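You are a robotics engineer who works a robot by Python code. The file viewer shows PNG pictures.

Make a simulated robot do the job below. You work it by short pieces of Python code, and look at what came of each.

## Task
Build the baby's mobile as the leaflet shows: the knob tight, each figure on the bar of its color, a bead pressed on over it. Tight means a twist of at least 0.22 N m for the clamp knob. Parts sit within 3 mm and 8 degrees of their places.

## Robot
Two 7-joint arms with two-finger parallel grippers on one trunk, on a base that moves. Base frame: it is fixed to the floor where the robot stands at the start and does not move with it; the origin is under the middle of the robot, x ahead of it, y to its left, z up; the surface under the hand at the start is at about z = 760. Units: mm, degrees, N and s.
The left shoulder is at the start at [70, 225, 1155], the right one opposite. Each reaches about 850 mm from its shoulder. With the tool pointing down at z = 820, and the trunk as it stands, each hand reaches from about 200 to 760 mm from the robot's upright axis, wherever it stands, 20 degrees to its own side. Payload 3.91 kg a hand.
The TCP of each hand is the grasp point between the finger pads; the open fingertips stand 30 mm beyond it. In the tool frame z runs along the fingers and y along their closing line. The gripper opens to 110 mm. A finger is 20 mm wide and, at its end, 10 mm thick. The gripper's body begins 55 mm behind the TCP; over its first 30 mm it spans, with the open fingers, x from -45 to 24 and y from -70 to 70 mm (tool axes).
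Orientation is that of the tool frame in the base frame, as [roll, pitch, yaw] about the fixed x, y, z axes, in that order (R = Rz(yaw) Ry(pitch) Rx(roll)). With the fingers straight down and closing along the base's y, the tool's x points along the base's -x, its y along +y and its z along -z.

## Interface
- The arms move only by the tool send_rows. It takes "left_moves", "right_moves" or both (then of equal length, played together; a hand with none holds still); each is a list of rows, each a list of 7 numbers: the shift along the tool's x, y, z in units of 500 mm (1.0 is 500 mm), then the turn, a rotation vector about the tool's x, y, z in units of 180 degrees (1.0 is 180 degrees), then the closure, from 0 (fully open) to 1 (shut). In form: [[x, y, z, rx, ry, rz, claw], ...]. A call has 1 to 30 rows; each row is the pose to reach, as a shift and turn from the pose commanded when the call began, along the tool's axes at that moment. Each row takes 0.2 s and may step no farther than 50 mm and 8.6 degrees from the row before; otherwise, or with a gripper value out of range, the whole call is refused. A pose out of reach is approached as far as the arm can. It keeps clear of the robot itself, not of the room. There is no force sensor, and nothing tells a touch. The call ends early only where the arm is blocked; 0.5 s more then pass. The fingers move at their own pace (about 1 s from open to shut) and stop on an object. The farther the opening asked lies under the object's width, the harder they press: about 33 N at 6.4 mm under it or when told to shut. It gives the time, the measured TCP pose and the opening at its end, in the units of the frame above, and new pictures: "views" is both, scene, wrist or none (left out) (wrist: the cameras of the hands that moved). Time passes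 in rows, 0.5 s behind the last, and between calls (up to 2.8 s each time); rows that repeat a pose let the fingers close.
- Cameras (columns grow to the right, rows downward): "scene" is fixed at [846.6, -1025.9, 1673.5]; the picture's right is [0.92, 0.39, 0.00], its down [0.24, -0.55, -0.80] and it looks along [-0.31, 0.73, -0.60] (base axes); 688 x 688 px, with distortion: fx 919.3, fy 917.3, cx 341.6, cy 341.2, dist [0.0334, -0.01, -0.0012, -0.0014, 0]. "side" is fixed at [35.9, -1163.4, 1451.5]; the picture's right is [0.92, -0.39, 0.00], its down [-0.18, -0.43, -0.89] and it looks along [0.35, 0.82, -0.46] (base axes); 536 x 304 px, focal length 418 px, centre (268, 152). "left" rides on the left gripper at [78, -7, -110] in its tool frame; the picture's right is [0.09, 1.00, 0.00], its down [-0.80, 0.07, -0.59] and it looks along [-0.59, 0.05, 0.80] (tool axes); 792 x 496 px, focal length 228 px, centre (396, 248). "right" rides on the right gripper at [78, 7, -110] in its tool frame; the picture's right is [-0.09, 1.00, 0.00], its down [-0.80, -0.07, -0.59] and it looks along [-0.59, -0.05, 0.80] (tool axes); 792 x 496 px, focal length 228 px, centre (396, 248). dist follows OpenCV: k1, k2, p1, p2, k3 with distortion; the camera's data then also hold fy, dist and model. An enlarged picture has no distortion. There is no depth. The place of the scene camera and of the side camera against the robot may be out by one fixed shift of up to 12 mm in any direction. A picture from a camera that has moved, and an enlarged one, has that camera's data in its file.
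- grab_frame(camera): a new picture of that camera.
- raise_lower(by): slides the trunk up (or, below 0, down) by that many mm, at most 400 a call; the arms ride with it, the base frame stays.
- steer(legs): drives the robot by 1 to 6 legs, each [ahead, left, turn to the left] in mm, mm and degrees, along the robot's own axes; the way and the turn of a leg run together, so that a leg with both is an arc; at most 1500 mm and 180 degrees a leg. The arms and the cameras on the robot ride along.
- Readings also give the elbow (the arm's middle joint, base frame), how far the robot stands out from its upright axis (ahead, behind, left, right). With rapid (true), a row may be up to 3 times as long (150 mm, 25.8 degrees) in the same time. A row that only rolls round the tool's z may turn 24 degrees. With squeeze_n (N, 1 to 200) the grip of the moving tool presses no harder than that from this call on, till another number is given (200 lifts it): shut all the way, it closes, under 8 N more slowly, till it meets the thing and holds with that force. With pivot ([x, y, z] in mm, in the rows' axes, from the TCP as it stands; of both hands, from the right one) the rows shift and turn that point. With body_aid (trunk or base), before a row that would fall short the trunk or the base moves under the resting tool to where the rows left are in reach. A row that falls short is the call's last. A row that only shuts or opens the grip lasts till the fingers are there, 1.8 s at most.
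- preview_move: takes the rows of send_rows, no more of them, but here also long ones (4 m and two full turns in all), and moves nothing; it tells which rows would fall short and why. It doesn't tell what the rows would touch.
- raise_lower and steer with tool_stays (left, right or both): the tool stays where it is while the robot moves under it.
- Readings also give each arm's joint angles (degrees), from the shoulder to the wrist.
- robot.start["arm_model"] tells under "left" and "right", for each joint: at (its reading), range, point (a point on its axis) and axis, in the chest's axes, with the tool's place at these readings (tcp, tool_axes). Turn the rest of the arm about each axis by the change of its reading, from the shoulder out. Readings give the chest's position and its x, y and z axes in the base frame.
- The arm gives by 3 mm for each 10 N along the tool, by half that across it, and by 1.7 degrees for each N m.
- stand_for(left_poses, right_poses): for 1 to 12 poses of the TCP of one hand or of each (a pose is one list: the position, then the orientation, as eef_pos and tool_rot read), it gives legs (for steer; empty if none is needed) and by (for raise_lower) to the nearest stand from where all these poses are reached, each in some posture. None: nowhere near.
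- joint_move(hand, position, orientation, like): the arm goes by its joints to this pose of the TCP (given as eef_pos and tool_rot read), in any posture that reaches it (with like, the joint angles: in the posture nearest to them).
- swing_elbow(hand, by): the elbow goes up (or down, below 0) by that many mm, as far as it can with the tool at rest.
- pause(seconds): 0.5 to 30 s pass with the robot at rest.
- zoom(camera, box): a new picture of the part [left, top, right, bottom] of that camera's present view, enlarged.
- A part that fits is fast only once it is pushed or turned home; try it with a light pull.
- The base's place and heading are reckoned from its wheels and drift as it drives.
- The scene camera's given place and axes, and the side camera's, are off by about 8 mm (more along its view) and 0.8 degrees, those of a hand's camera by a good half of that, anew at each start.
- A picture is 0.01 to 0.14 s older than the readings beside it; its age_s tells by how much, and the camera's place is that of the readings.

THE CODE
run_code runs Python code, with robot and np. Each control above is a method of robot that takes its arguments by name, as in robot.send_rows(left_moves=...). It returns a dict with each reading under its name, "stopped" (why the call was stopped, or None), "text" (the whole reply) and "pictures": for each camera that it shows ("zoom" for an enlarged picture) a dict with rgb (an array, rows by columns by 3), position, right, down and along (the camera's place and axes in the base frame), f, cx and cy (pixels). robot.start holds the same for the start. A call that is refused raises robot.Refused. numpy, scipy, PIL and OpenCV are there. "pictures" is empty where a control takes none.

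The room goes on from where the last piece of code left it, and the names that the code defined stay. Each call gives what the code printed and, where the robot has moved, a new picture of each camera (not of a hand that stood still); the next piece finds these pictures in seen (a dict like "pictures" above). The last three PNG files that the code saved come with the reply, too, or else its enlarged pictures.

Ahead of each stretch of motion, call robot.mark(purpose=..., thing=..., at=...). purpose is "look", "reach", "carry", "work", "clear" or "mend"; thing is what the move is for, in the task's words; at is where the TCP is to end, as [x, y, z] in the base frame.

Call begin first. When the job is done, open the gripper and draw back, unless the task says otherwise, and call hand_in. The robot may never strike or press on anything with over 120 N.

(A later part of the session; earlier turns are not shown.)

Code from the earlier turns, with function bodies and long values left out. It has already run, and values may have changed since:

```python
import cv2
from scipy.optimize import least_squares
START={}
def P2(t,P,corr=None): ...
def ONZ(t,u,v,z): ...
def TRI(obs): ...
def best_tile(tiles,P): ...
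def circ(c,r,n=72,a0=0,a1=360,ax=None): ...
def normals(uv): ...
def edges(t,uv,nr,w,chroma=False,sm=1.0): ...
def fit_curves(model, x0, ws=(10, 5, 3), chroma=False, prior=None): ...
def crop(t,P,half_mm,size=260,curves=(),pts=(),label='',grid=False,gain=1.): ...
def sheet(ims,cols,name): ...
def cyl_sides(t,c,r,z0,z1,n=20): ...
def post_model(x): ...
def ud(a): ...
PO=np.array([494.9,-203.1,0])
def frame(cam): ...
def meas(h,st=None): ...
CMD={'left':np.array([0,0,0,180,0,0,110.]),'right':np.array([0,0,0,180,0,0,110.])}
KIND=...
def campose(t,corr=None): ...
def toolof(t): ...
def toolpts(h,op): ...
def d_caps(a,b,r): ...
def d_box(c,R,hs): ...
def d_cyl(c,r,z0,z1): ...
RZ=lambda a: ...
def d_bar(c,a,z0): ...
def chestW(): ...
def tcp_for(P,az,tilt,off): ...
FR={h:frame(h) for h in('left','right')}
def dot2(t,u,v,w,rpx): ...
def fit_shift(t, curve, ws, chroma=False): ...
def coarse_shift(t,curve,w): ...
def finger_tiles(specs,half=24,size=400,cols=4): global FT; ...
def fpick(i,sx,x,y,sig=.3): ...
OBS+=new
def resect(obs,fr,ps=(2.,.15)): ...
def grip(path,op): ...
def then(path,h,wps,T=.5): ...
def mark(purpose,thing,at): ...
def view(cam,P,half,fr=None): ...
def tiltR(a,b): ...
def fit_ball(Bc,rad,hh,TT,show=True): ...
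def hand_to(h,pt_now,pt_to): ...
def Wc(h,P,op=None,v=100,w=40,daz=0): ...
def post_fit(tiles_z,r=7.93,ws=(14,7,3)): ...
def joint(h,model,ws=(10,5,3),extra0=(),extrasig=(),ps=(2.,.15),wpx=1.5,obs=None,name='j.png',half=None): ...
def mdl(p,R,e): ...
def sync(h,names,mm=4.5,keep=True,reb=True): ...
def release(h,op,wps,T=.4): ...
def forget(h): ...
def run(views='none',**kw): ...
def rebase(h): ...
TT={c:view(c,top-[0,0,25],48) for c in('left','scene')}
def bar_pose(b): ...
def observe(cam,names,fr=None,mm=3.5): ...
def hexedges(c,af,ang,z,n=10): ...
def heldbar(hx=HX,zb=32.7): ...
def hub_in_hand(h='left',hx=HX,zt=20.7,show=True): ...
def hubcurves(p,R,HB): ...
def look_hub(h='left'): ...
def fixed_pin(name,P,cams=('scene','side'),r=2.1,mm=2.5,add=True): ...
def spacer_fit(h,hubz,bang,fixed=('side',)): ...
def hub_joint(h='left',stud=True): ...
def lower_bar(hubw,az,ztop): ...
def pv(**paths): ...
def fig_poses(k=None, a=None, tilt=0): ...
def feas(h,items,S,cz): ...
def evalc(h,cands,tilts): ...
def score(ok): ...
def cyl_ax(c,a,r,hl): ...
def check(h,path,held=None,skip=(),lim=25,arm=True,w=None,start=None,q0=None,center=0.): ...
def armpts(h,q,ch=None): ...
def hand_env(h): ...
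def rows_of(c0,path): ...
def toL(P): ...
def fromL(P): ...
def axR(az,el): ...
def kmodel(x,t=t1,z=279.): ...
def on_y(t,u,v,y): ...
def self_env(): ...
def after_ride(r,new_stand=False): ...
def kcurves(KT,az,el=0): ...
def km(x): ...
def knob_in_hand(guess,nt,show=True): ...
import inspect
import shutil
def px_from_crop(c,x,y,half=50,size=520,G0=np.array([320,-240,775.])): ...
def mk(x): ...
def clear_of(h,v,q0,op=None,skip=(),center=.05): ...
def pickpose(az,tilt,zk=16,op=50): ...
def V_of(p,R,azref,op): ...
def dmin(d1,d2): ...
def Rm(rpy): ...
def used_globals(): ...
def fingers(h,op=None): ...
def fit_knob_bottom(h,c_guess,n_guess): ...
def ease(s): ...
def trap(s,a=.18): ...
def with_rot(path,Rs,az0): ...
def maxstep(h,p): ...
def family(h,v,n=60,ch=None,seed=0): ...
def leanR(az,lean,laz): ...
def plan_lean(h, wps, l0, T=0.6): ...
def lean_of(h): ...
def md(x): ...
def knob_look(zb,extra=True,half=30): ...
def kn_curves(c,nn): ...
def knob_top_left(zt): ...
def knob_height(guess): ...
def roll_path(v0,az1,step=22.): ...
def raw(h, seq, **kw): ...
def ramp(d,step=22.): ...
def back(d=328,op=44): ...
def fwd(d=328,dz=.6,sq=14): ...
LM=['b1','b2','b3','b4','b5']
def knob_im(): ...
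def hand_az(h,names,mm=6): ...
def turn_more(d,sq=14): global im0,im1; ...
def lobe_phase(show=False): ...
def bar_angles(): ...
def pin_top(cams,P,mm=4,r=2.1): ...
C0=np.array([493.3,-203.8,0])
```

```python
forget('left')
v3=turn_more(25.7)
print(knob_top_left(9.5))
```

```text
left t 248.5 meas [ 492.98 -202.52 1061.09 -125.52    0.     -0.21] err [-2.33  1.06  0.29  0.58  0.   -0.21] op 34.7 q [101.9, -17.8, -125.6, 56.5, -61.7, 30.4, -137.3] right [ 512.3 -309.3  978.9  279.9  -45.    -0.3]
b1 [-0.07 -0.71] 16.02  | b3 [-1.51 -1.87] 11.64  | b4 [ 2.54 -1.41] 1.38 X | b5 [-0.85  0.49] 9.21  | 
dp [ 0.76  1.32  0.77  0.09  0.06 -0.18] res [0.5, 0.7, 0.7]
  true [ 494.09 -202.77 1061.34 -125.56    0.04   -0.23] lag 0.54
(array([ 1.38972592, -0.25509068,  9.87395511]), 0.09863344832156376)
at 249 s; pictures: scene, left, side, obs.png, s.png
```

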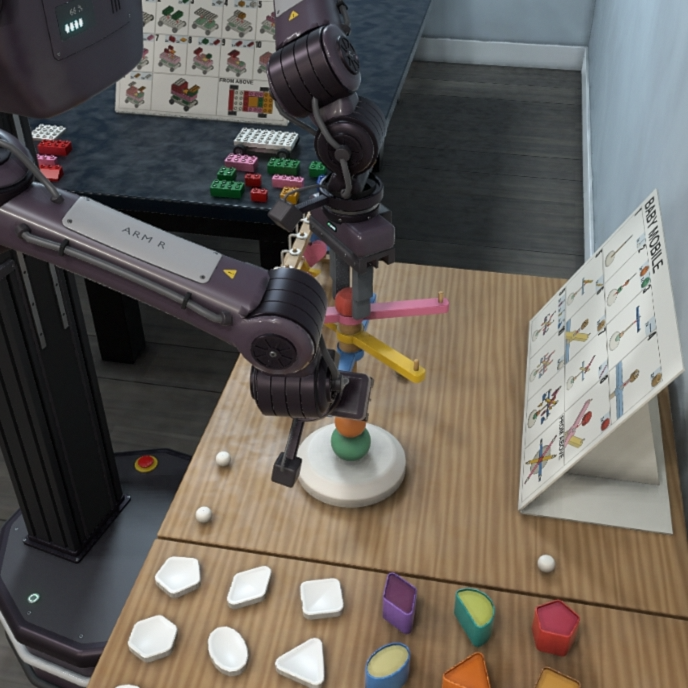

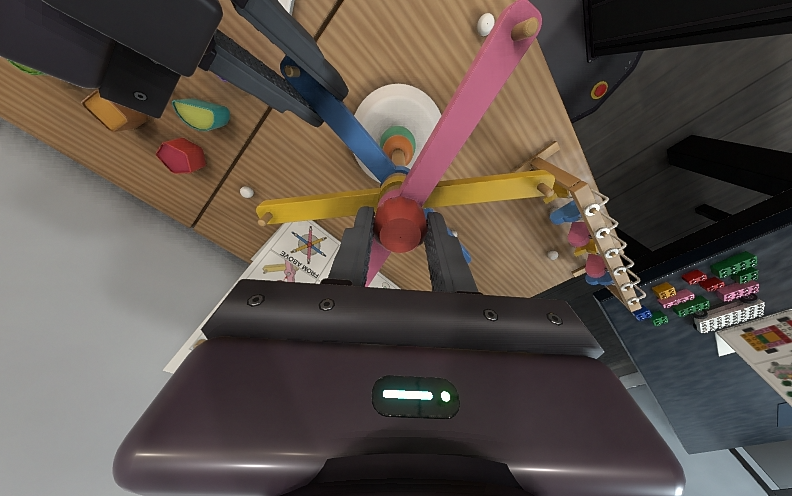

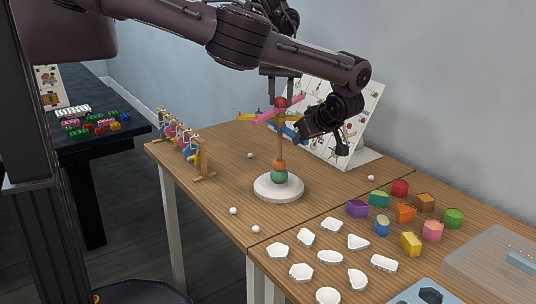

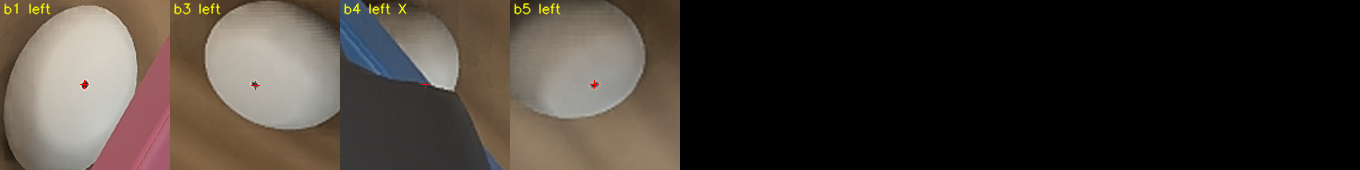

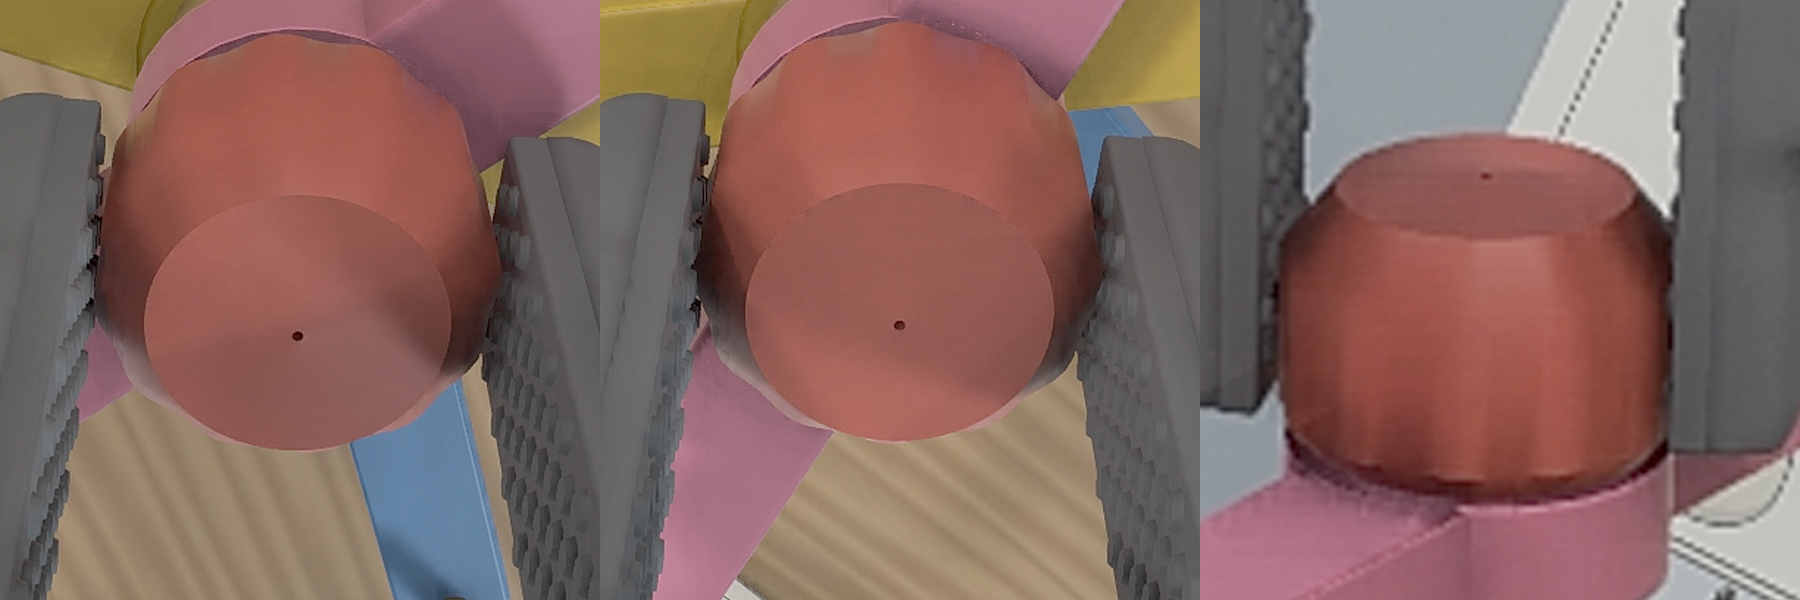

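```python
def bars_now(guess=(32.3,156.3,100.3),show=True):
    pin_top.ims=[];out={}
    for nm,az,z,cams in(('p40',guess[0],1041.7,('scene','side')),('p340',guess[1]+180,1013.7,('scene',)),('p160',guess[1],1013.7,('side',)),('p100',guess[2],985.8,('side',))):
        P=C0+[0,0,z]+109.6*ud(az);ob=pin_top(cams,P,2.)
        Q=TRI(ob)[0] if len(ob)>1 else ONZ(*ob[0],z);print(nm,Q.round(1),'ang',np.degrees(np.arctan2(*(Q-C0)[1::-1])).round(1),'r',np.linalg.norm((Q-C0)[:2]).round(1))
    sheet(pin_top.ims,5,'pins.png')
bars_now((31.3,155.8,100.3));shutil.copy('pins.png','pins0.png')
cR=CMD['right'].copy();rel_=np.array([512.,-308.5,0])-C0
pr=np.array([[*(cR[:3]+RZ(-a)@rel_-rel_),cR[3]-a,cR[4],cR[5],0] for a in (0.7,2.0,3.3,4.0)])
mark('work','blue bar',pr[-1]);ok=run(right=pr)
v4=hand_az('left',LM);bars_now((31.3,155.8,96.3));print(meas('left')-CMD['left'][:6])
```

```text
p40 [ 587.8 -146.6 1041.4] ang 31.2 r 110.5
p340 [ 593.6 -249.2 1013.7] ang -24.3 r 110.1
p160 [ 393.  -158.5 1013.7] ang 155.7 r 110.0
p100 [474.2 -95.3 985.8] ang 100.0 r 110.1
right t 249.5 meas [ 507.14 -308.72  979.19  276.68  -45.     -0.11] err [-0.12  0.35 -0.61  0.18 -0.   -0.11] op 17.2 q [66.5, 44.8, -86.8, 62.3, -62.2, 35.9, 11.0] cz 1378.5
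b1 [0.25 0.15] 14.61  | b3 [ 0.01 -0.6 ] 13.45  | b4 [0.12 0.99] 11.43  | b5 [0.83 1.23] 11.1  | 
dp [ 0.79  1.01  0.67  0.17 -0.08 -0.14] res [0.3, 1.0, 1.8, 0.9]
  true [ 494.81 -203.01 1061.35 -126.03   -0.05   -0.15] lag 0.07
p40 [ 588.9 -149.8 1042. ] ang 29.5 r 109.7
p340 [ 592.7 -253.5 1013.7] ang -26.5 r 111.1
p160 [ 395.3 -157.2 1013.7] ang 154.5 r 108.5
p100 [481.  -97.8 985.8] ang 96.6 r 106.7
[ 0.06866785  0.4621423  -0.51006853  0.08078344 -0.19848672 -0.2050929 ]
at 250 s; pictures: scene, right, side, pins0.png, obs.png, pins.png
```

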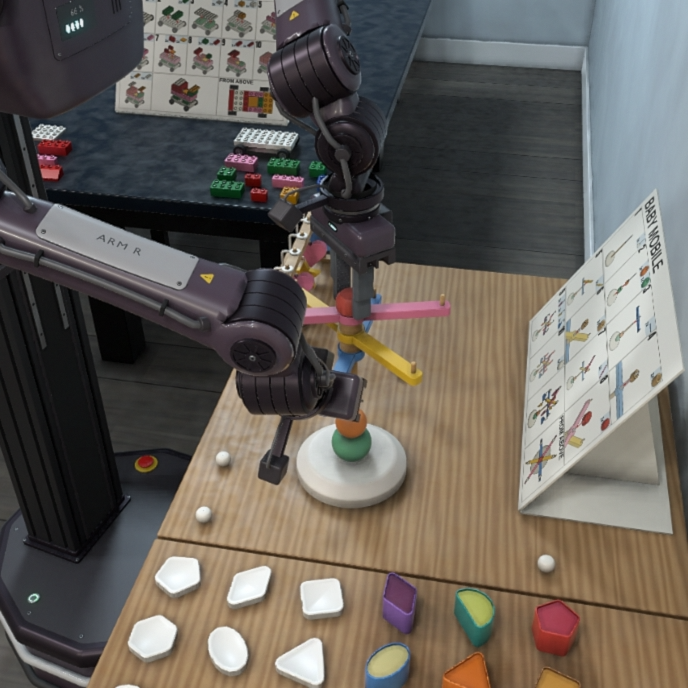

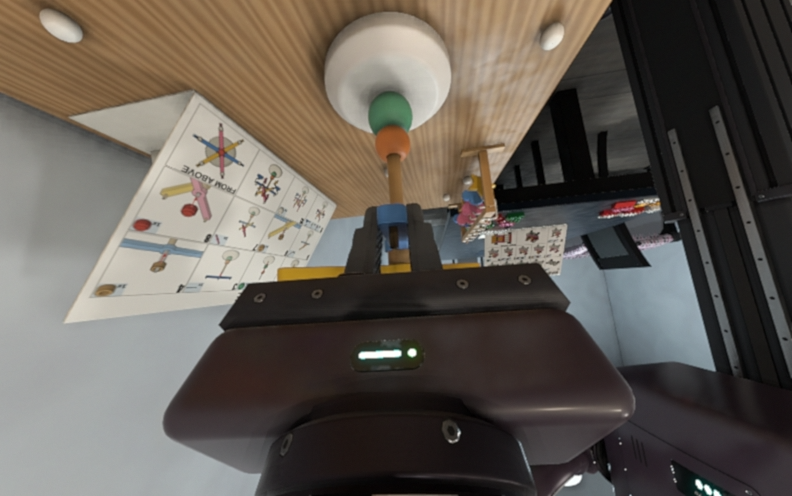

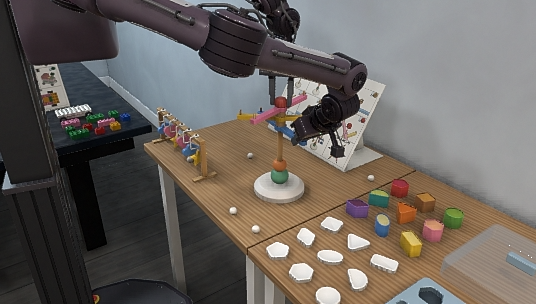

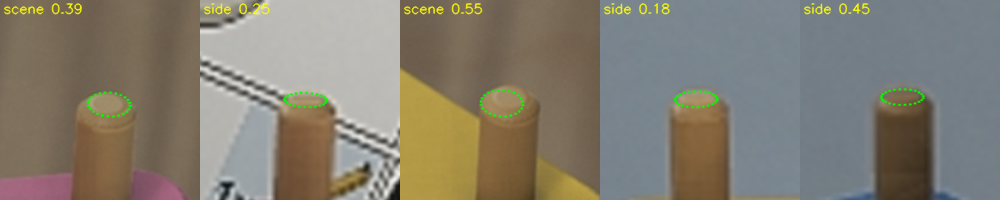

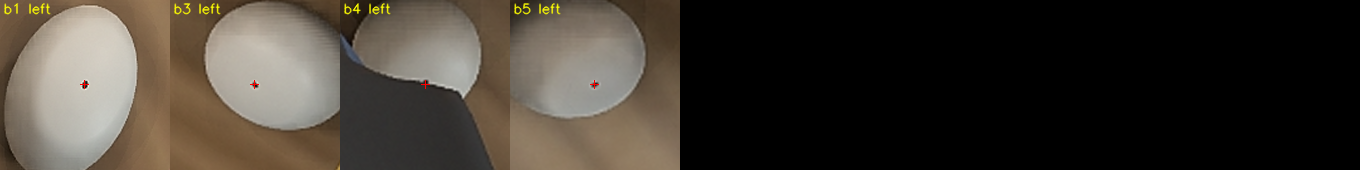

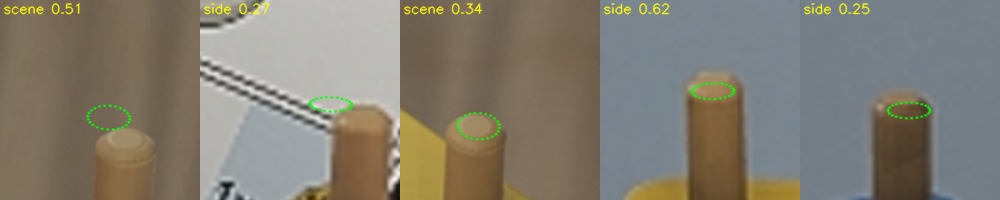

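```python
print(KIND)
Pp=np.array([*PO[:2],915.]);cands=[]
for i,o_ in enumerate(OBS):
    t=o_[1];H_,W__=t['rgb'].shape[:2]
    try:
        C_,R_=campose(t);uv=P2(t,Pp)[0];dist=(Pp-C_)@R_[:,2]
        if dist>0 and 10<uv[0]<W__-10 and 10<uv[1]<H_-10: cands.append((round(t['f']/dist,1),i,t['cam'],o_[0]))
    except Exception as ex: pass
print(sorted(cands)[::-1][:20])
print([(k,v['cam'] if isinstance(v,dict) and 'cam' in v else type(v)) for k,v in START.items()],[(k,type(v)) for k,v in TT.items()])
```

```text
{'b1': ('dot',), 'b2': ('dot',), 'b3': ('dot',), 'b4': ('dot',), 'b5': ('dot',), 'b6': ('dot',), 'knob': ('dot',), 'green': ('circ', 8.7), 'orange': ('circ', 8.7), 'sp1': ('circ', 7.3), 'sp2': ('circ', 7.3), 'blueA': ('circ', 2.1), 'blueB': ('circ', 2.1), 'yelA': ('circ', 2.1), 'yelB': ('circ', 2.1), 'pinkA': ('circ', 2.1), 'pinkB': ('circ', 2.1), 'rp1': ('circ', 2.1), 'rp2': ('circ', 2.1), 'rp3': ('circ', 2.1), 'rp4': ('circ', 2.1), 'rp5': ('circ', 2.1), 'rp6': ('circ', 2.1), 'stud': ('circ', 2.9), 'bluehub': ('hex', np.float64(6.1814266610589055), np.float64(102.21691708888713)), 'yelhub': ('hex', np.float64(6.1814266610589055), np.float64(12.38771206343199)), 'pinkhub': ('hex', np.float64(6.1814266610589055), np.float64(102.20845426200835)), 'p100': ('circ', 2.1), 'p280': ('circ', 2.1), 'knob2': ('dot',)}
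[(np.float64(4.8), 226, 'left', 'p100'), (np.float64(4.8), 207, 'left', 'p100'), (np.float64(4.8), 199, 'left', 'p100'), (np.float64(4.7), 244, 'right', 'p280'), (np.float64(4.7), 242, 'right', 'b4'), (np.float64(4.7), 70, 'scene', 'b6'), (np.float64(4.7), 28, 'scene', 'bluehub'), (np.float64(2.1), 55, 'side', 'pinkA'), (np.float64(2.1), 48, 'side', 'yelA'), (np.float64(2.1), 40, 'side', 'blueA'), (np.float64(2.1), 33, 'side', 'pinkhub'), (np.float64(2.1), 19, 'side', 'orange'), (np.float64(2.1), 15, 'side', 'green'), (np.float64(2.1), 9, 'side', 'b4')]
[('scene', <class 'list'>), ('side', <class 'list'>), ('left', <class 'list'>), ('right', <class 'list'>)] [('left', <class 'dict'>), ('scene', <class 'dict'>)]
at 250 s; pictures: none, as the robot has not moved
```

```python
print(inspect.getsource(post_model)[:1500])
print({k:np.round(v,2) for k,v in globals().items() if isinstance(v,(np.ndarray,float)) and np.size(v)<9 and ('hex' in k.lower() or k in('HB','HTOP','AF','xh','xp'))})
o=sync('right',['b1','b3','b4'],6,reb=False)
Pp=np.array([*C0[:2],905.]);tn=view('right',Pp,45);ts=view('scene',Pp,45);td=view('side',Pp,45)
sheet([crop(t,Pp,45,450,gain=1.2) for t in (OBS[242][1],OBS[28][1],OBS[15][1],tn,ts,td)],3,'s.png')
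```

```text
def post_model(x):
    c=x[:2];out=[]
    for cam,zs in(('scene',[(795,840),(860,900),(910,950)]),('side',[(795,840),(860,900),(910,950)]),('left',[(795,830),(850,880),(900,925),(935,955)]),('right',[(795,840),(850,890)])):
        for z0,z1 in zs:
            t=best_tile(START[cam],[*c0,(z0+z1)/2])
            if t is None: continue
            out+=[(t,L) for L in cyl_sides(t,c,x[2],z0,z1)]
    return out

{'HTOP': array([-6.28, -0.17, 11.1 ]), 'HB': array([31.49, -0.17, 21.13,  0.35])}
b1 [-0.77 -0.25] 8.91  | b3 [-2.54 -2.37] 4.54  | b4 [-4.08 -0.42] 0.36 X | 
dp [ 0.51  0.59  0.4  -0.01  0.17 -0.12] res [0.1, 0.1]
at 250 s; pictures: obs.png, s.png
```

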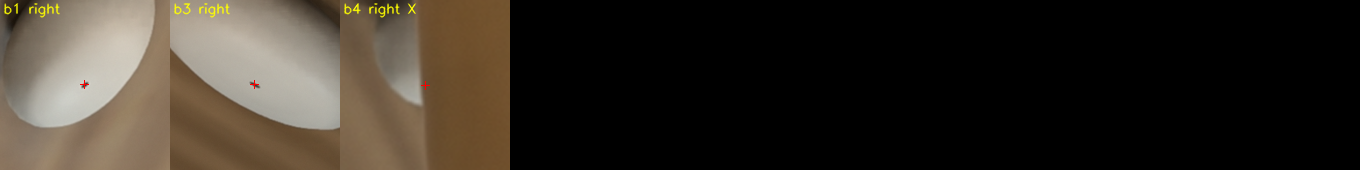

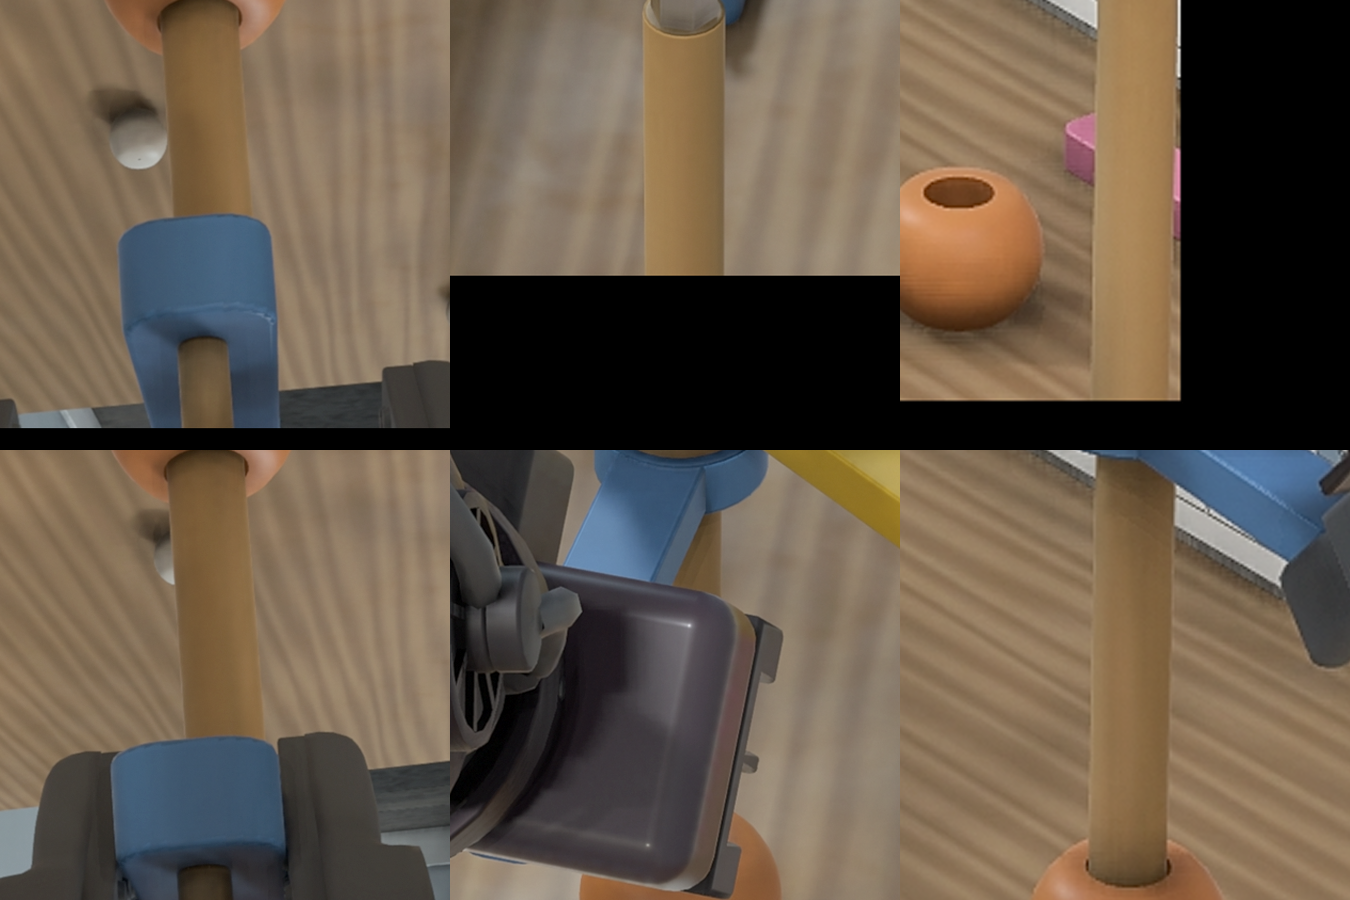

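```python
from scipy.ndimage import map_coordinates,gaussian_filter,gaussian_filter1d
def unwrap(t,c,z0,z1,a0,a1,r=7.93,fit=True):
    c=np.array(c[:2],float)
    if fit:
        C_,R_=campose(t);d_=(C_[:2]-c);d_/=np.linalg.norm(d_);lat=np.array([-d_[1],d_[0]])
        x,e,_=fit_curves(lambda x:[(t,L) for L in cyl_sides(t,c+lat*x[0],x[1],z0,z1)],[0,r],ws=(10,5,3));c=c+lat*x[0];r=x[1];print(t['cam'],x.round(2),round(e,2),'view az',np.degrees(np.arctan2(d_[1],d_[0])).round(1))
    a=np.radians(np.arange(a0,a1,.25));z=np.arange(z0,z1,.15);A,Z_=np.meshgrid(a,z)
    P=np.stack([c[0]+r*np.cos(A),c[1]+r*np.sin(A),Z_],-1).reshape(-1,3);uv=P2(t,P)
    g=t['rgb'].astype(float).sum(2);im=np.log(map_coordinates(g,[uv[:,1],uv[:,0]],order=3,mode='nearest').reshape(A.shape)+1)
    return im
def enh(im,s=30):
    d=gaussian_filter(im,(14,3))-gaussian_filter(im,(14,s));return d
U=[unwrap(OBS[242][1],PO,862,905,225,335),unwrap(tn,[494.8,-203.6],862,905,225,335),unwrap(OBS[15][1],PO,870,935,190,300),unwrap(td,[494.8,-203.6],870,935,190,300)]
ims=[]
for im in U:
    d=enh(im);d=np.clip(128+d/ (2.5*d[:,40:-40].std())*128,0,255).astype(np.uint8);ims.append(np.repeat(cv2.resize(d,(880,220))[:,:,None],3,2))
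sheet(ims,1,'s.png')
t=OBS[28][1];Ph=np.array([*PO[:2],962.])
sheet([crop(t,Ph,14,600,gain=1.2)]+[crop(best_tile(START[c],[*PO[:2],1027.]),np.array([*PO[:2],1027.]),14,600,gain=1.2) for c in('scene','side')],3,'h.png')
```

```text
right [0.31 7.74] 0.42 view az -80.8
right [-0.5   7.72] 0.39 view az -84.9
side [-0.03  7.97] 0.16 view az -115.3
side [-0.21  7.89] 0.24 view az -115.3
at 250 s; pictures: s.png, h.png
```

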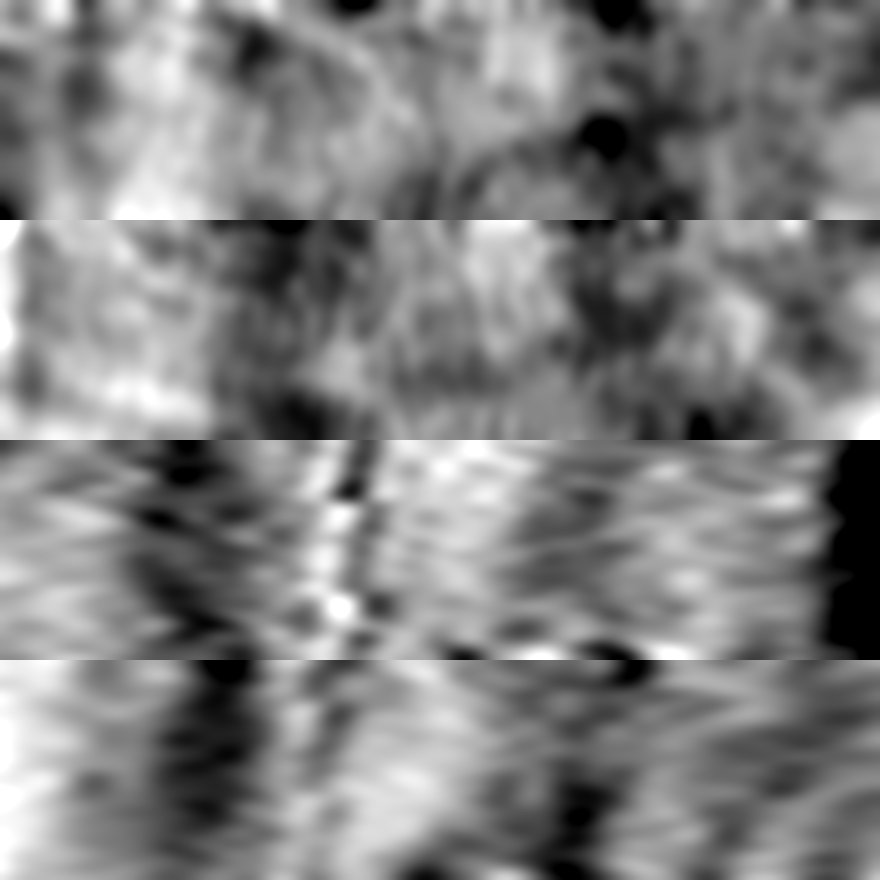

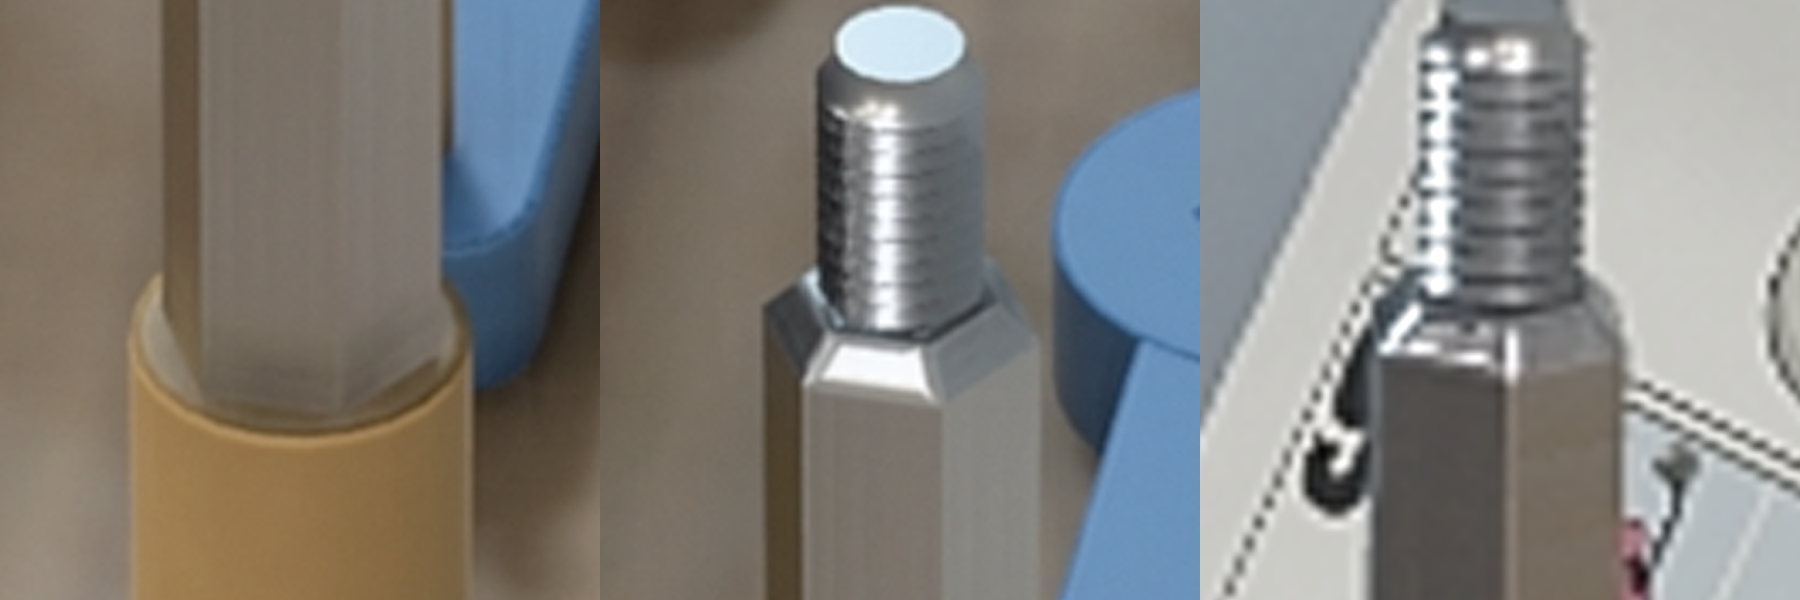

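```python
def tiles_with(cam,P,mg=12):
    out={}
    for t in [o_[1] for o_ in OBS]+START[cam]:
        if t['cam']!=cam: continue
        H_,W__=t['rgb'].shape[:2];C_,R_=campose(t);uv=P2(t,P);d_=(np.array(P)-C_)@R_[:,2]
        if (d_>0).all() and (uv[:,0]>mg).all() and (uv[:,0]<W__-mg).all() and (uv[:,1]>0).all() and (uv[:,1]<H_).all(): out[id(t)]=t
    return list(out.values())
rowsI=[]
for cam,z0,z1,a0,a1 in (('side',870,940,190,300),('scene',865,905,240,350)):
    bt=tiles_with(cam,np.array([[*PO[:2],z0],[*PO[:2],z1]]),30);print(cam,len(bt))
    if not bt: continue
    ub=np.mean([unwrap(t,PO,z0,z1,a0,a1,fit=False) for t in bt],0)
    if cam=='scene': continue
    cN=np.array([494.8,-203.6])+(-.21)*np.array([.904,-.427])
    un=np.mean([unwrap(view(cam,np.array([*C0[:2],905.])+[dx,0,dz],45),cN,z0,z1,a0,a1,fit=False) for dx in(-6,-2,2,6) for dz in(-4,0,4)],0)
    for im in(ub,un):
        d=gaussian_filter(im,(8,2))-gaussian_filter(im,(8,16));d=np.clip(128+d/(3*d[:,60:-60].std())*128,0,255).astype(np.uint8);rowsI.append(np.repeat(cv2.resize(d,(880,400))[:,:,None],3,2))
sheet(rowsI,1,'s.png')
Pb=np.array([*C0[:2],785.]);bt=tiles_with('scene',np.array([Pb]),100)
sheet([crop(bt[0],Pb,80,700),crop(view('scene',Pb,80),Pb,80,700)],2,'h.png')
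```

```text
side 1
scene 2
at 250 s; pictures: s.png, h.png
```

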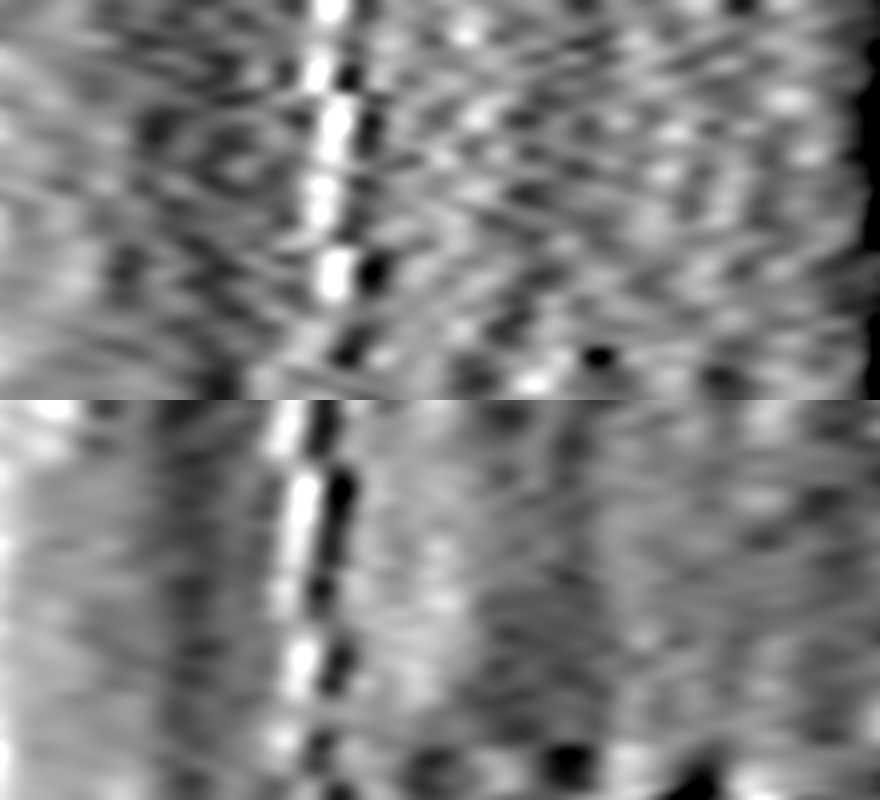

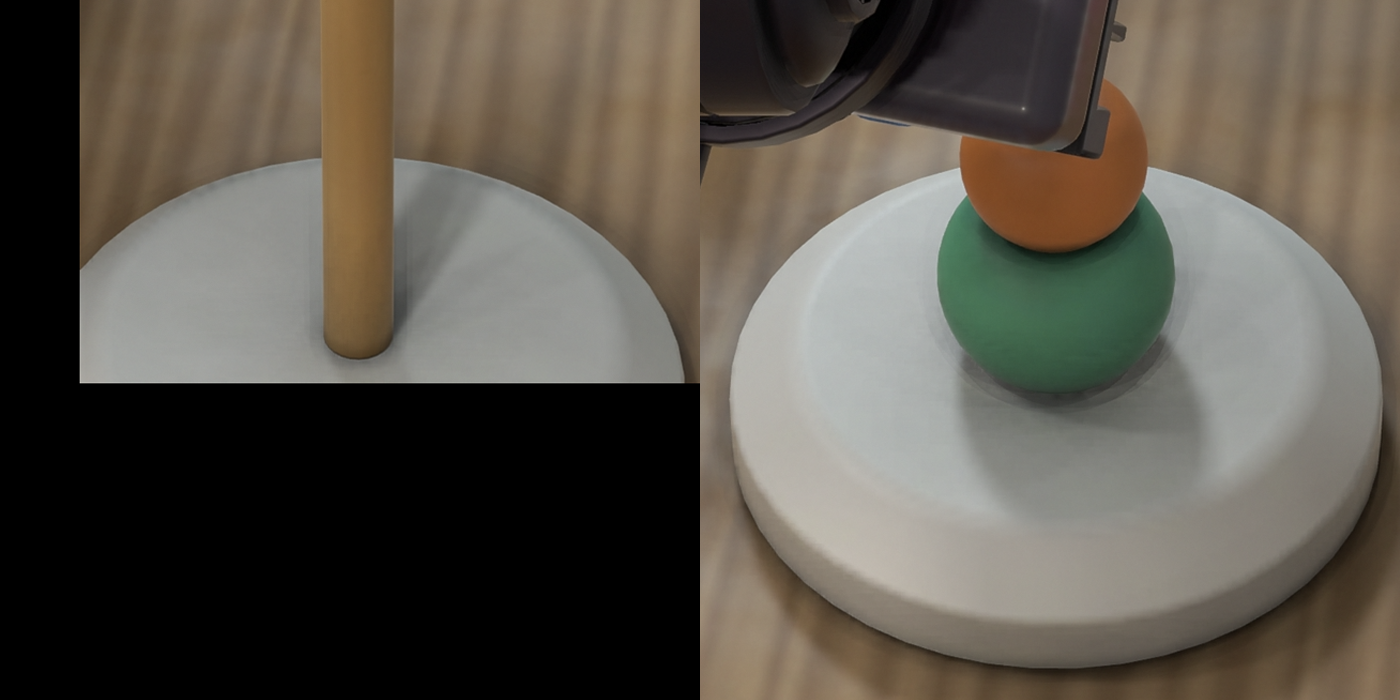

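```python
def outline(t,c,r,z,a0,a1):
    a=np.radians(np.linspace(a0,a1,int((a1-a0)*3)));x=np.array([*c[:2],r],float)
    for w in(10,4,3):
        P=np.c_[x[0]+x[2]*np.cos(a),x[1]+x[2]*np.sin(a),np.full(len(a),z)];uv=P2(t,P);H_,W__=t['rgb'].shape[:2];ok=(uv[:,0]>12)&(uv[:,0]<W__-12)&(uv[:,1]>12)&(uv[:,1]<H_-12)
        if ok.sum()<60: return None
        nr=normals(uv);e,g=edges(t,uv,nr,w);Q=np.array([ONZ(t,u,v,z) for u,v in e[ok]])[:,:2]
        x=least_squares(lambda x_:np.r_[np.linalg.norm(Q-x_[:2],axis=1)-x_[2],(x_-[*c[:2],r])/3],x,loss='cauchy',f_scale=.2).x
    A=np.unwrap(np.arctan2(*(Q-x[:2]).T[::-1]));d=np.linalg.norm(Q-x[:2],axis=1)-x[2];d=np.clip(d-gaussian_filter1d(d,20),-.25,.25)
    sp={n:(d*np.exp(-1j*n*A)).mean()*2 for n in (24,32,36,40,48,56,60,64,72,80,96)};n=max(sp,key=lambda k:abs(sp[k]))
    print(t['cam'],z,x.round(1),ok.sum(),'n',n,'amp',round(abs(sp[n]),3),'vertex az',round((-np.degrees(np.angle(sp[n]))/n)%(360/n),2),{k:round(abs(v),3) for k,v in sp.items()})
tn_=view('scene',Pb,80)
for t in bt[:1]+[tn_]:
    for z,r,a0,a1 in((791,62,60,170),(761,75,220,350),(776,75,25,70),(776,75,160,200)): outline(t,C0,r,z,a0,a1)
for cam in('scene','side','left','right'):
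    for t in tiles_with(cam,np.array([[*PO[:2],761.]]),-150)[:4]:
        Cc=campose(t)[0];av=np.degrees(np.arctan2(*(Cc-PO)[1::-1]));outline(t,PO,75,761,av-60,av+60)
```

```text
scene 791 [ 500.7 -216.2   72.6] 330 n 48 amp 0.054 vertex az 2.12 {24: np.float64(0.009), 32: np.float64(0.004), 36: np.float64(0.008), 40: np.float64(0.008), 48: np.float64(0.054), 56: np.float64(0.014), 60: np.float64(0.011), 64: np.float64(0.015), 72: np.float64(0.015), 80: np.float64(0.01), 96: np.float64(0.017)}
scene 776 [ 493.7 -204.9   76.7] 133 n 48 amp 0.066 vertex az 2.07 {24: np.float64(0.002), 32: np.float64(0.008), 36: np.float64(0.014), 40: np.float64(0.008), 48: np.float64(0.066), 56: np.float64(0.004), 60: np.float64(0.01), 64: np.float64(0.001), 72: np.float64(0.001), 80: np.float64(0.004), 96: np.float64(0.012)}
scene 791 [ 500.2 -216.5   72.6] 330 n 36 amp 0.053 vertex az 1.1 {24: np.float64(0.018), 32: np.float64(0.046), 36: np.float64(0.053), 40: np.float64(0.038), 48: np.float64(0.036), 56: np.float64(0.01), 60: np.float64(0.007), 64: np.float64(0.018), 72: np.float64(0.013), 80: np.float64(0.02), 96: np.float64(0.022)}
scene 761 [ 494.5 -203.3   74.8] 390 n 48 amp 0.061 vertex az 4.09 {24: np.float64(0.005), 32: np.float64(0.008), 36: np.float64(0.003), 40: np.float64(0.003), 48: np.float64(0.061), 56: np.float64(0.004), 60: np.float64(0.007), 64: np.float64(0.003), 72: np.float64(0.001), 80: np.float64(0.002), 96: np.float64(0.017)}
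scene 776 [ 493.5 -204.9   76.3] 135 n 48 amp 0.065 vertex az 3.98 {24: np.float64(0.007), 32: np.float64(0.003), 36: np.float64(0.019), 40: np.float64(0.004), 48: np.float64(0.065), 56: np.float64(0.006), 60: np.float64(0.012), 64: np.float64(0.004), 72: np.float64(0.003), 80: np.float64(0.004), 96: np.float64(0.013)}
scene 776 [ 495.9 -203.6   75.7] 120 n 48 amp 0.067 vertex az 4.02 {24: np.float64(0.007), 32: np.float64(0.008), 36: np.float64(0.018), 40: np.float64(0.008), 48: np.float64(0.067), 56: np.float64(0.002), 60: np.float64(0.014), 64: np.float64(0.003), 72: np.float64(0.003), 80: np.float64(0.002), 96: np.float64(0.016)}
scene 761 [ 495.1 -202.9   74.9] 198 n 48 amp 0.061 vertex az 2.01 {24: np.float64(0.009), 32: np.float64(0.002), 36: np.float64(0.009), 40: np.float64(0.01), 48: np.float64(0.061), 56: np.float64(0.012), 60: np.float64(0.003), 64: np.float64(0.004), 72: np.float64(0.005), 80: np.float64(0.001), 96: np.float64(0.019)}
scene 761 [ 495.1 -203.    74.8] 340 n 48 amp 0.062 vertex az 2.09 {24: np.float64(0.003), 32: np.float64(0.003), 36: np.float64(0.004), 40: np.float64(0.007), 48: np.float64(0.062), 56: np.float64(0.007), 60: np.float64(0.004), 64: np.float64(0.001), 72: np.float64(0.004), 80: np.float64(0.001), 96: np.float64(0.017)}
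scene 761 [ 495.1 -203.    74.7] 135 n 48 amp 0.058 vertex az 2.15 {24: np.float64(0.001), 32: np.float64(0.003), 36: np.float64(0.012), 40: np.float64(0.003), 48: np.float64(0.058), 56: np.float64(0.002), 60: np.float64(0.014), 64: np.float64(0.005), 72: np.float64(0.005), 80: np.float64(0.002), 96: np.float64(0.015)}
side 761 [ 495.4 -203.1   74.2] 196 n 48 amp 0.07 vertex az 1.53 {24: np.float64(0.043), 32: np.float64(0.026), 36: np.float64(0.021), 40: np.float64(0.025), 48: np.float64(0.07), 56: np.float64(0.009), 60: np.float64(0.019), 64: np.float64(0.02), 72: np.float64(0.016), 80: np.float64(0.022), 96: np.float64(0.03)}
side 761 [ 495.8 -202.7   74.8] 359 n 48 amp 0.063 vertex az 1.6 {24: np.float64(0.012), 32: np.float64(0.02), 36: np.float64(0.016), 40: np.float64(0.012), 48: np.float64(0.063), 56: np.float64(0.009), 60: np.float64(0.005), 64: np.float64(0.011), 72: np.float64(0.012), 80: np.float64(0.008), 96: np.float64(0.019)}
left 761 [ 496.2 -207.9   75.1] 360 n 80 amp 0.051 vertex az 2.99 {24: np.float64(0.027), 32: np.float64(0.034), 36: np.float64(0.04), 40: np.float64(0.01), 48: np.float64(0.051), 56: np.float64(0.006), 60: np.float64(0.039), 64: np.float64(0.035), 72: np.float64(0.006), 80: np.float64(0.051), 96: np.float64(0.018)}
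left 761 [ 496.1 -208.3   75.5] 271 n 48 amp 0.105 vertex az 1.88 {24: np.float64(0.022), 32: np.float64(0.018), 36: np.float64(0.046), 40: np.float64(0.024), 48: np.float64(0.105), 56: np.float64(0.026), 60: np.float64(0.014), 64: np.float64(0.004), 72: np.float64(0.026), 80: np.float64(0.032), 96: np.float64(0.008)}
left 761 [ 496.4 -207.6   74.7] 149 n 60 amp 0.053 vertex az 0.02 {24: np.float64(0.031), 32: np.float64(0.017), 36: np.float64(0.024), 40: np.float64(0.039), 48: np.float64(0.052), 56: np.float64(0.034), 60: np.float64(0.053), 64: np.float64(0.027), 72: np.float64(0.021), 80: np.float64(0.013), 96: np.float64(0.01)}
left 761 [ 495.5 -207.5   75.5] 310 n 48 amp 0.074 vertex az 2.23 {24: np.float64(0.035), 32: np.float64(0.02), 36: np.float64(0.03), 40: np.float64(0.039), 48: np.float64(0.074), 56: np.float64(0.031), 60: np.float64(0.028), 64: np.float64(0.023), 72: np.float64(0.016), 80: np.float64(0.002), 96: np.float64(0.028)}
right 761 [ 497.7 -204.1   74.5] 217 n 48 amp 0.064 vertex az 2.09 {24: np.float64(0.04), 32: np.float64(0.015), 36: np.float64(0.006), 40: np.float64(0.02), 48: np.float64(0.064), 56: np.float64(0.018), 60: np.float64(0.031), 64: np.float64(0.043), 72: np.float64(0.019), 80: np.float64(0.027), 96: np.float64(0.004)}
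right 761 [ 495.9 -203.6   75.2] 303 n 48 amp 0.037 vertex az 1.77 {24: np.float64(0.014), 32: np.float64(0.009), 36: np.float64(0.005), 40: np.float64(0.017), 48: np.float64(0.037), 56: np.float64(0.023), 60: np.float64(0.01), 64: np.float64(0.014), 72: np.float64(0.012), 80: np.float64(0.019), 96: np.float64(0.02)}
right 761 [ 495.9 -203.6   75.1] 304 n 48 amp 0.037 vertex az 1.87 {24: np.float64(0.007), 32: np.float64(0.017), 36: np.float64(0.024), 40: np.float64(0.015), 48: np.float64(0.037), 56: np.float64(0.019), 60: np.float64(0.012), 64: np.float64(0.012), 72: np.float64(0.007), 80: np.float64(0.006), 96: np.float64(0.018)}
right 761 [ 495.6 -203.6   74.9] 80 n 48 amp 0.071 vertex az 2.03 {24: np.float64(0.006), 32: np.float64(0.01), 36: np.float64(0.004), 40: np.float64(0.026), 48: np.float64(0.071), 56: np.float64(0.046), 60: np.float64(0.015), 64: np.float64(0.013), 72: np.float64(0.023), 80: np.float64(0.007), 96: np.float64(0.018)}
at 250 s; pictures: 1023_zoom.png
```

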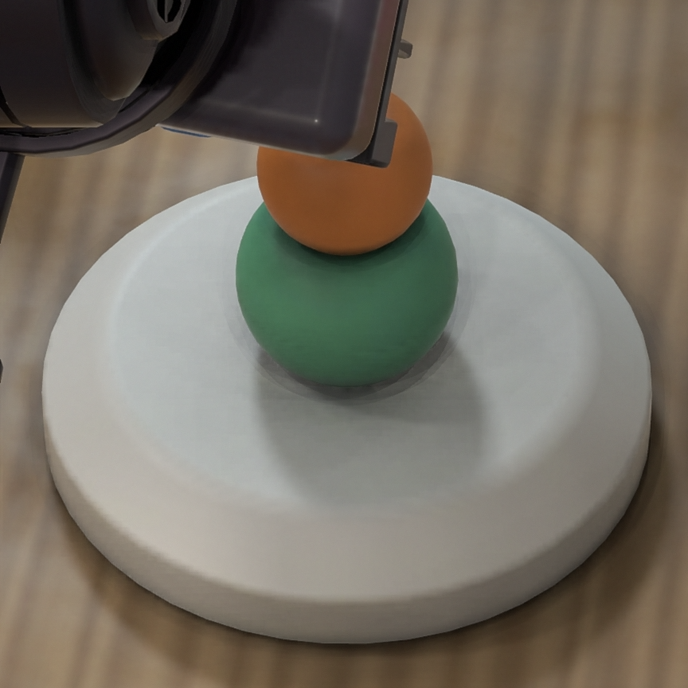

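```python
def pin_fit(P,cams,mm=5,z0=2.5,z1=12,r=3.0):
    # P = guess of pin foot (on bar top)
    ts=[view(c,np.array(P)+[0,0,7],14) for c in cams];x=np.array(P[:2],float);ok=[]
    rows=[];rhs=[]
    for t in ts:
        C_=campose(t)[0];d_=(C_[:2]-x);d_/=np.linalg.norm(d_);lat=np.array([-d_[1],d_[0]]);g=t['rgb'].astype(float);best=None
        for s in np.arange(-mm,mm+.01,.15):
            sc=1
            for L in cyl_sides(t,x+lat*s,r,P[2]+z0,P[2]+z1):
                uv=P2(t,L);nr=normals(uv);f_=lambda q:np.stack([map_coordinates(g[:,:,k],[q[:,1],q[:,0]],order=1,mode='nearest') for k in range(3)],-1)
                sc*=np.linalg.norm(f_(uv+nr*1.2)-f_(uv-nr*1.2),axis=1).mean()
            if best is None or sc>best[0]: best=(sc,s)
        s,e,_=fit_curves(lambda u:[(t,L) for L in cyl_sides(t,x+lat*u[0],r,P[2]+z0,P[2]+z1)],[best[1]],ws=(3,2));rows.append(lat);rhs.append(lat@x+s[0])
        pin_fit.ims.append(crop(t,np.array(P)+[0,0,7],14,200,curves=[L[::3] for L in cyl_sides(t,x+lat*s[0],r,P[2]+z0,P[2]+z1)],label=t['cam']))
    return np.array(rows),np.array(rhs)
def base_pose(show=False):
    t=view('scene',Pb,80);a=np.radians(np.linspace(225,345,360));x=np.array([*C0[:2],74.8])
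    for w in(12,5,3):
        P=np.c_[x[0]+x[2]*np.cos(a),x[1]+x[2]*np.sin(a),np.full(len(a),761.)];uv=P2(t,P);e,g=edges(t,uv,normals(uv),w);Q=np.array([ONZ(t,u,v,761.) for u,v in e])[:,:2]
        x=least_squares(lambda x_:np.r_[np.linalg.norm(Q-x_[:2],axis=1)-x_[2],(x_[2]-74.8)*30],x,loss='cauchy',f_scale=.2).x
    A=np.unwrap(np.arctan2(*(Q-x[:2]).T[::-1]));d=np.linalg.norm(Q-x[:2],axis=1)-x[2];d=np.clip(d-gaussian_filter1d(d,20),-.25,.25);s=(d*np.exp(-48j*A)).mean()*2
    return x[:2]+PO[:2]-[495.1,-203.0],(-np.degrees(np.angle(s))/48)%7.5,abs(s)
ANG=dict(blue=96.5,yel=153.3,pink=27.9);ZT=dict(blue=971.7,yel=999.7,pink=1027.7)
def bars_now(vis):
    c,va,amp=base_pose();C0[:2]=c;print('post',c.round(2),'facet az',round(va,2),round(amp,3));pin_fit.ims=[]
    for nm,ends in vis.items():
        RS=[(k,*pin_fit(C0+[0,0,ZT[nm]]+109.6*ud(ANG[nm]+k),cams)) for k,cams in ends]
        f_=lambda u:np.concatenate([A_@(c+u[1:3]+109.6*ud(u[0]+k)[:2])-b_ for k,A_,b_ in RS]+[u[1:3]/2])
        s=least_squares(f_,[ANG[nm],0,0]);ANG[nm]=s.x[0];print(nm,s.x.round(2),s.fun.round(2))
    sheet(pin_fit.ims,8,'pins.png')
VIS=dict(blue=[(0,('side','scene'))],yel=[(0,('side',)),(180,('scene',))],pink=[(0,('scene','side')),(180,('side',))])
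bars_now(VIS)
```

```text
post [ 494.68 -203.89] facet az 4.08 0.062
blue [95.03 -0.35  4.03] [ 1.41 -1.3  -0.18  2.01]
yel [153.33  -0.25   0.06] [ 0.06  0.01 -0.13  0.03]
pink [28.02  0.02  0.27] [-0.09  0.06  0.04  0.01  0.13]
at 250 s; pictures: pins.png
```

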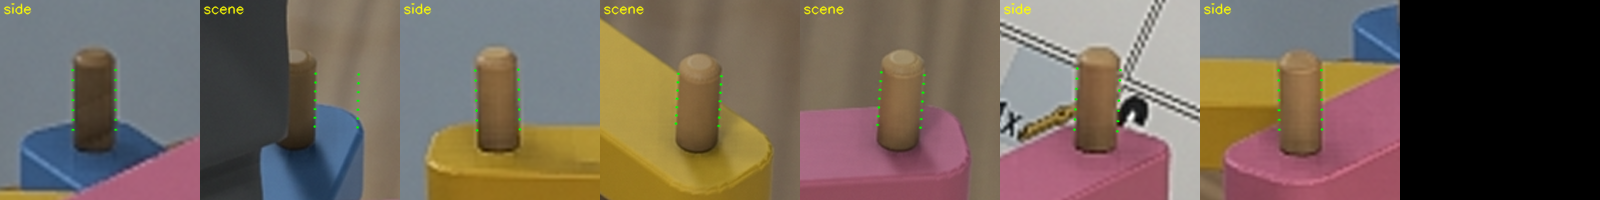

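```python
VIS['blue']=[(0,('side',))];ANG['blue']=96.7
print(CMD['left'])
seq=[(0,0,80),(2,-5,80),(5,-13,80),(8,-21,80),(9,-29,80),(9,-35,80),(9,-39,80),(9,-42,80),(9,-44.5,80)]
mark('mend','pink bar',CMD['left'][:3]-[0,0,9]);ok=raw('left',seq)
ANG['pink']=33;bars_now(VIS);v5=hand_az('left',LM)
```

```text
[ 495.31148927 -203.58293995 1060.8        -126.1           0.            0.            0.        ]
left t 252.5 meas [ 494.28 -203.92 1051.99  -82.02    0.1    -0.1 ] err [-1.03 -0.34  0.19 -0.42  0.1  -0.1 ] op 80.4 q [95.8, -16.1, -117.0, 52.4, -69.7, 21.4, -101.0] right [ 507.  -308.7  979.2  276.8  -45.    -0.1]
post [ 494.69 -203.92] facet az 4.08 0.062
blue [96.8  0.  -0. ] [ 0.  0. -0.]
yel [153.66  -0.24   0.06] [ 0.05  0.01 -0.12  0.03]
pink [31.82  1.01 -3.  ] [ 0.85 -0.71 -0.48  0.5  -1.5 ]
b1 [ 2.44 -3.95] 16.17  | b2 [ 2.2  -4.86] 15.29  | b3 [0.57 0.36] 11.81  | b4 [0.26 0.72] 1.33 X | 
dp [-0.33  0.39  0.63 -0.2  -0.36  0.35] res [1.1, 0.8, 0.2]
  true [ 494.42 -203.84 1052.51  -82.76   -0.29   -0.  ] lag -1.16
at 252 s; pictures: scene, left, side, pins.png, obs.png
```

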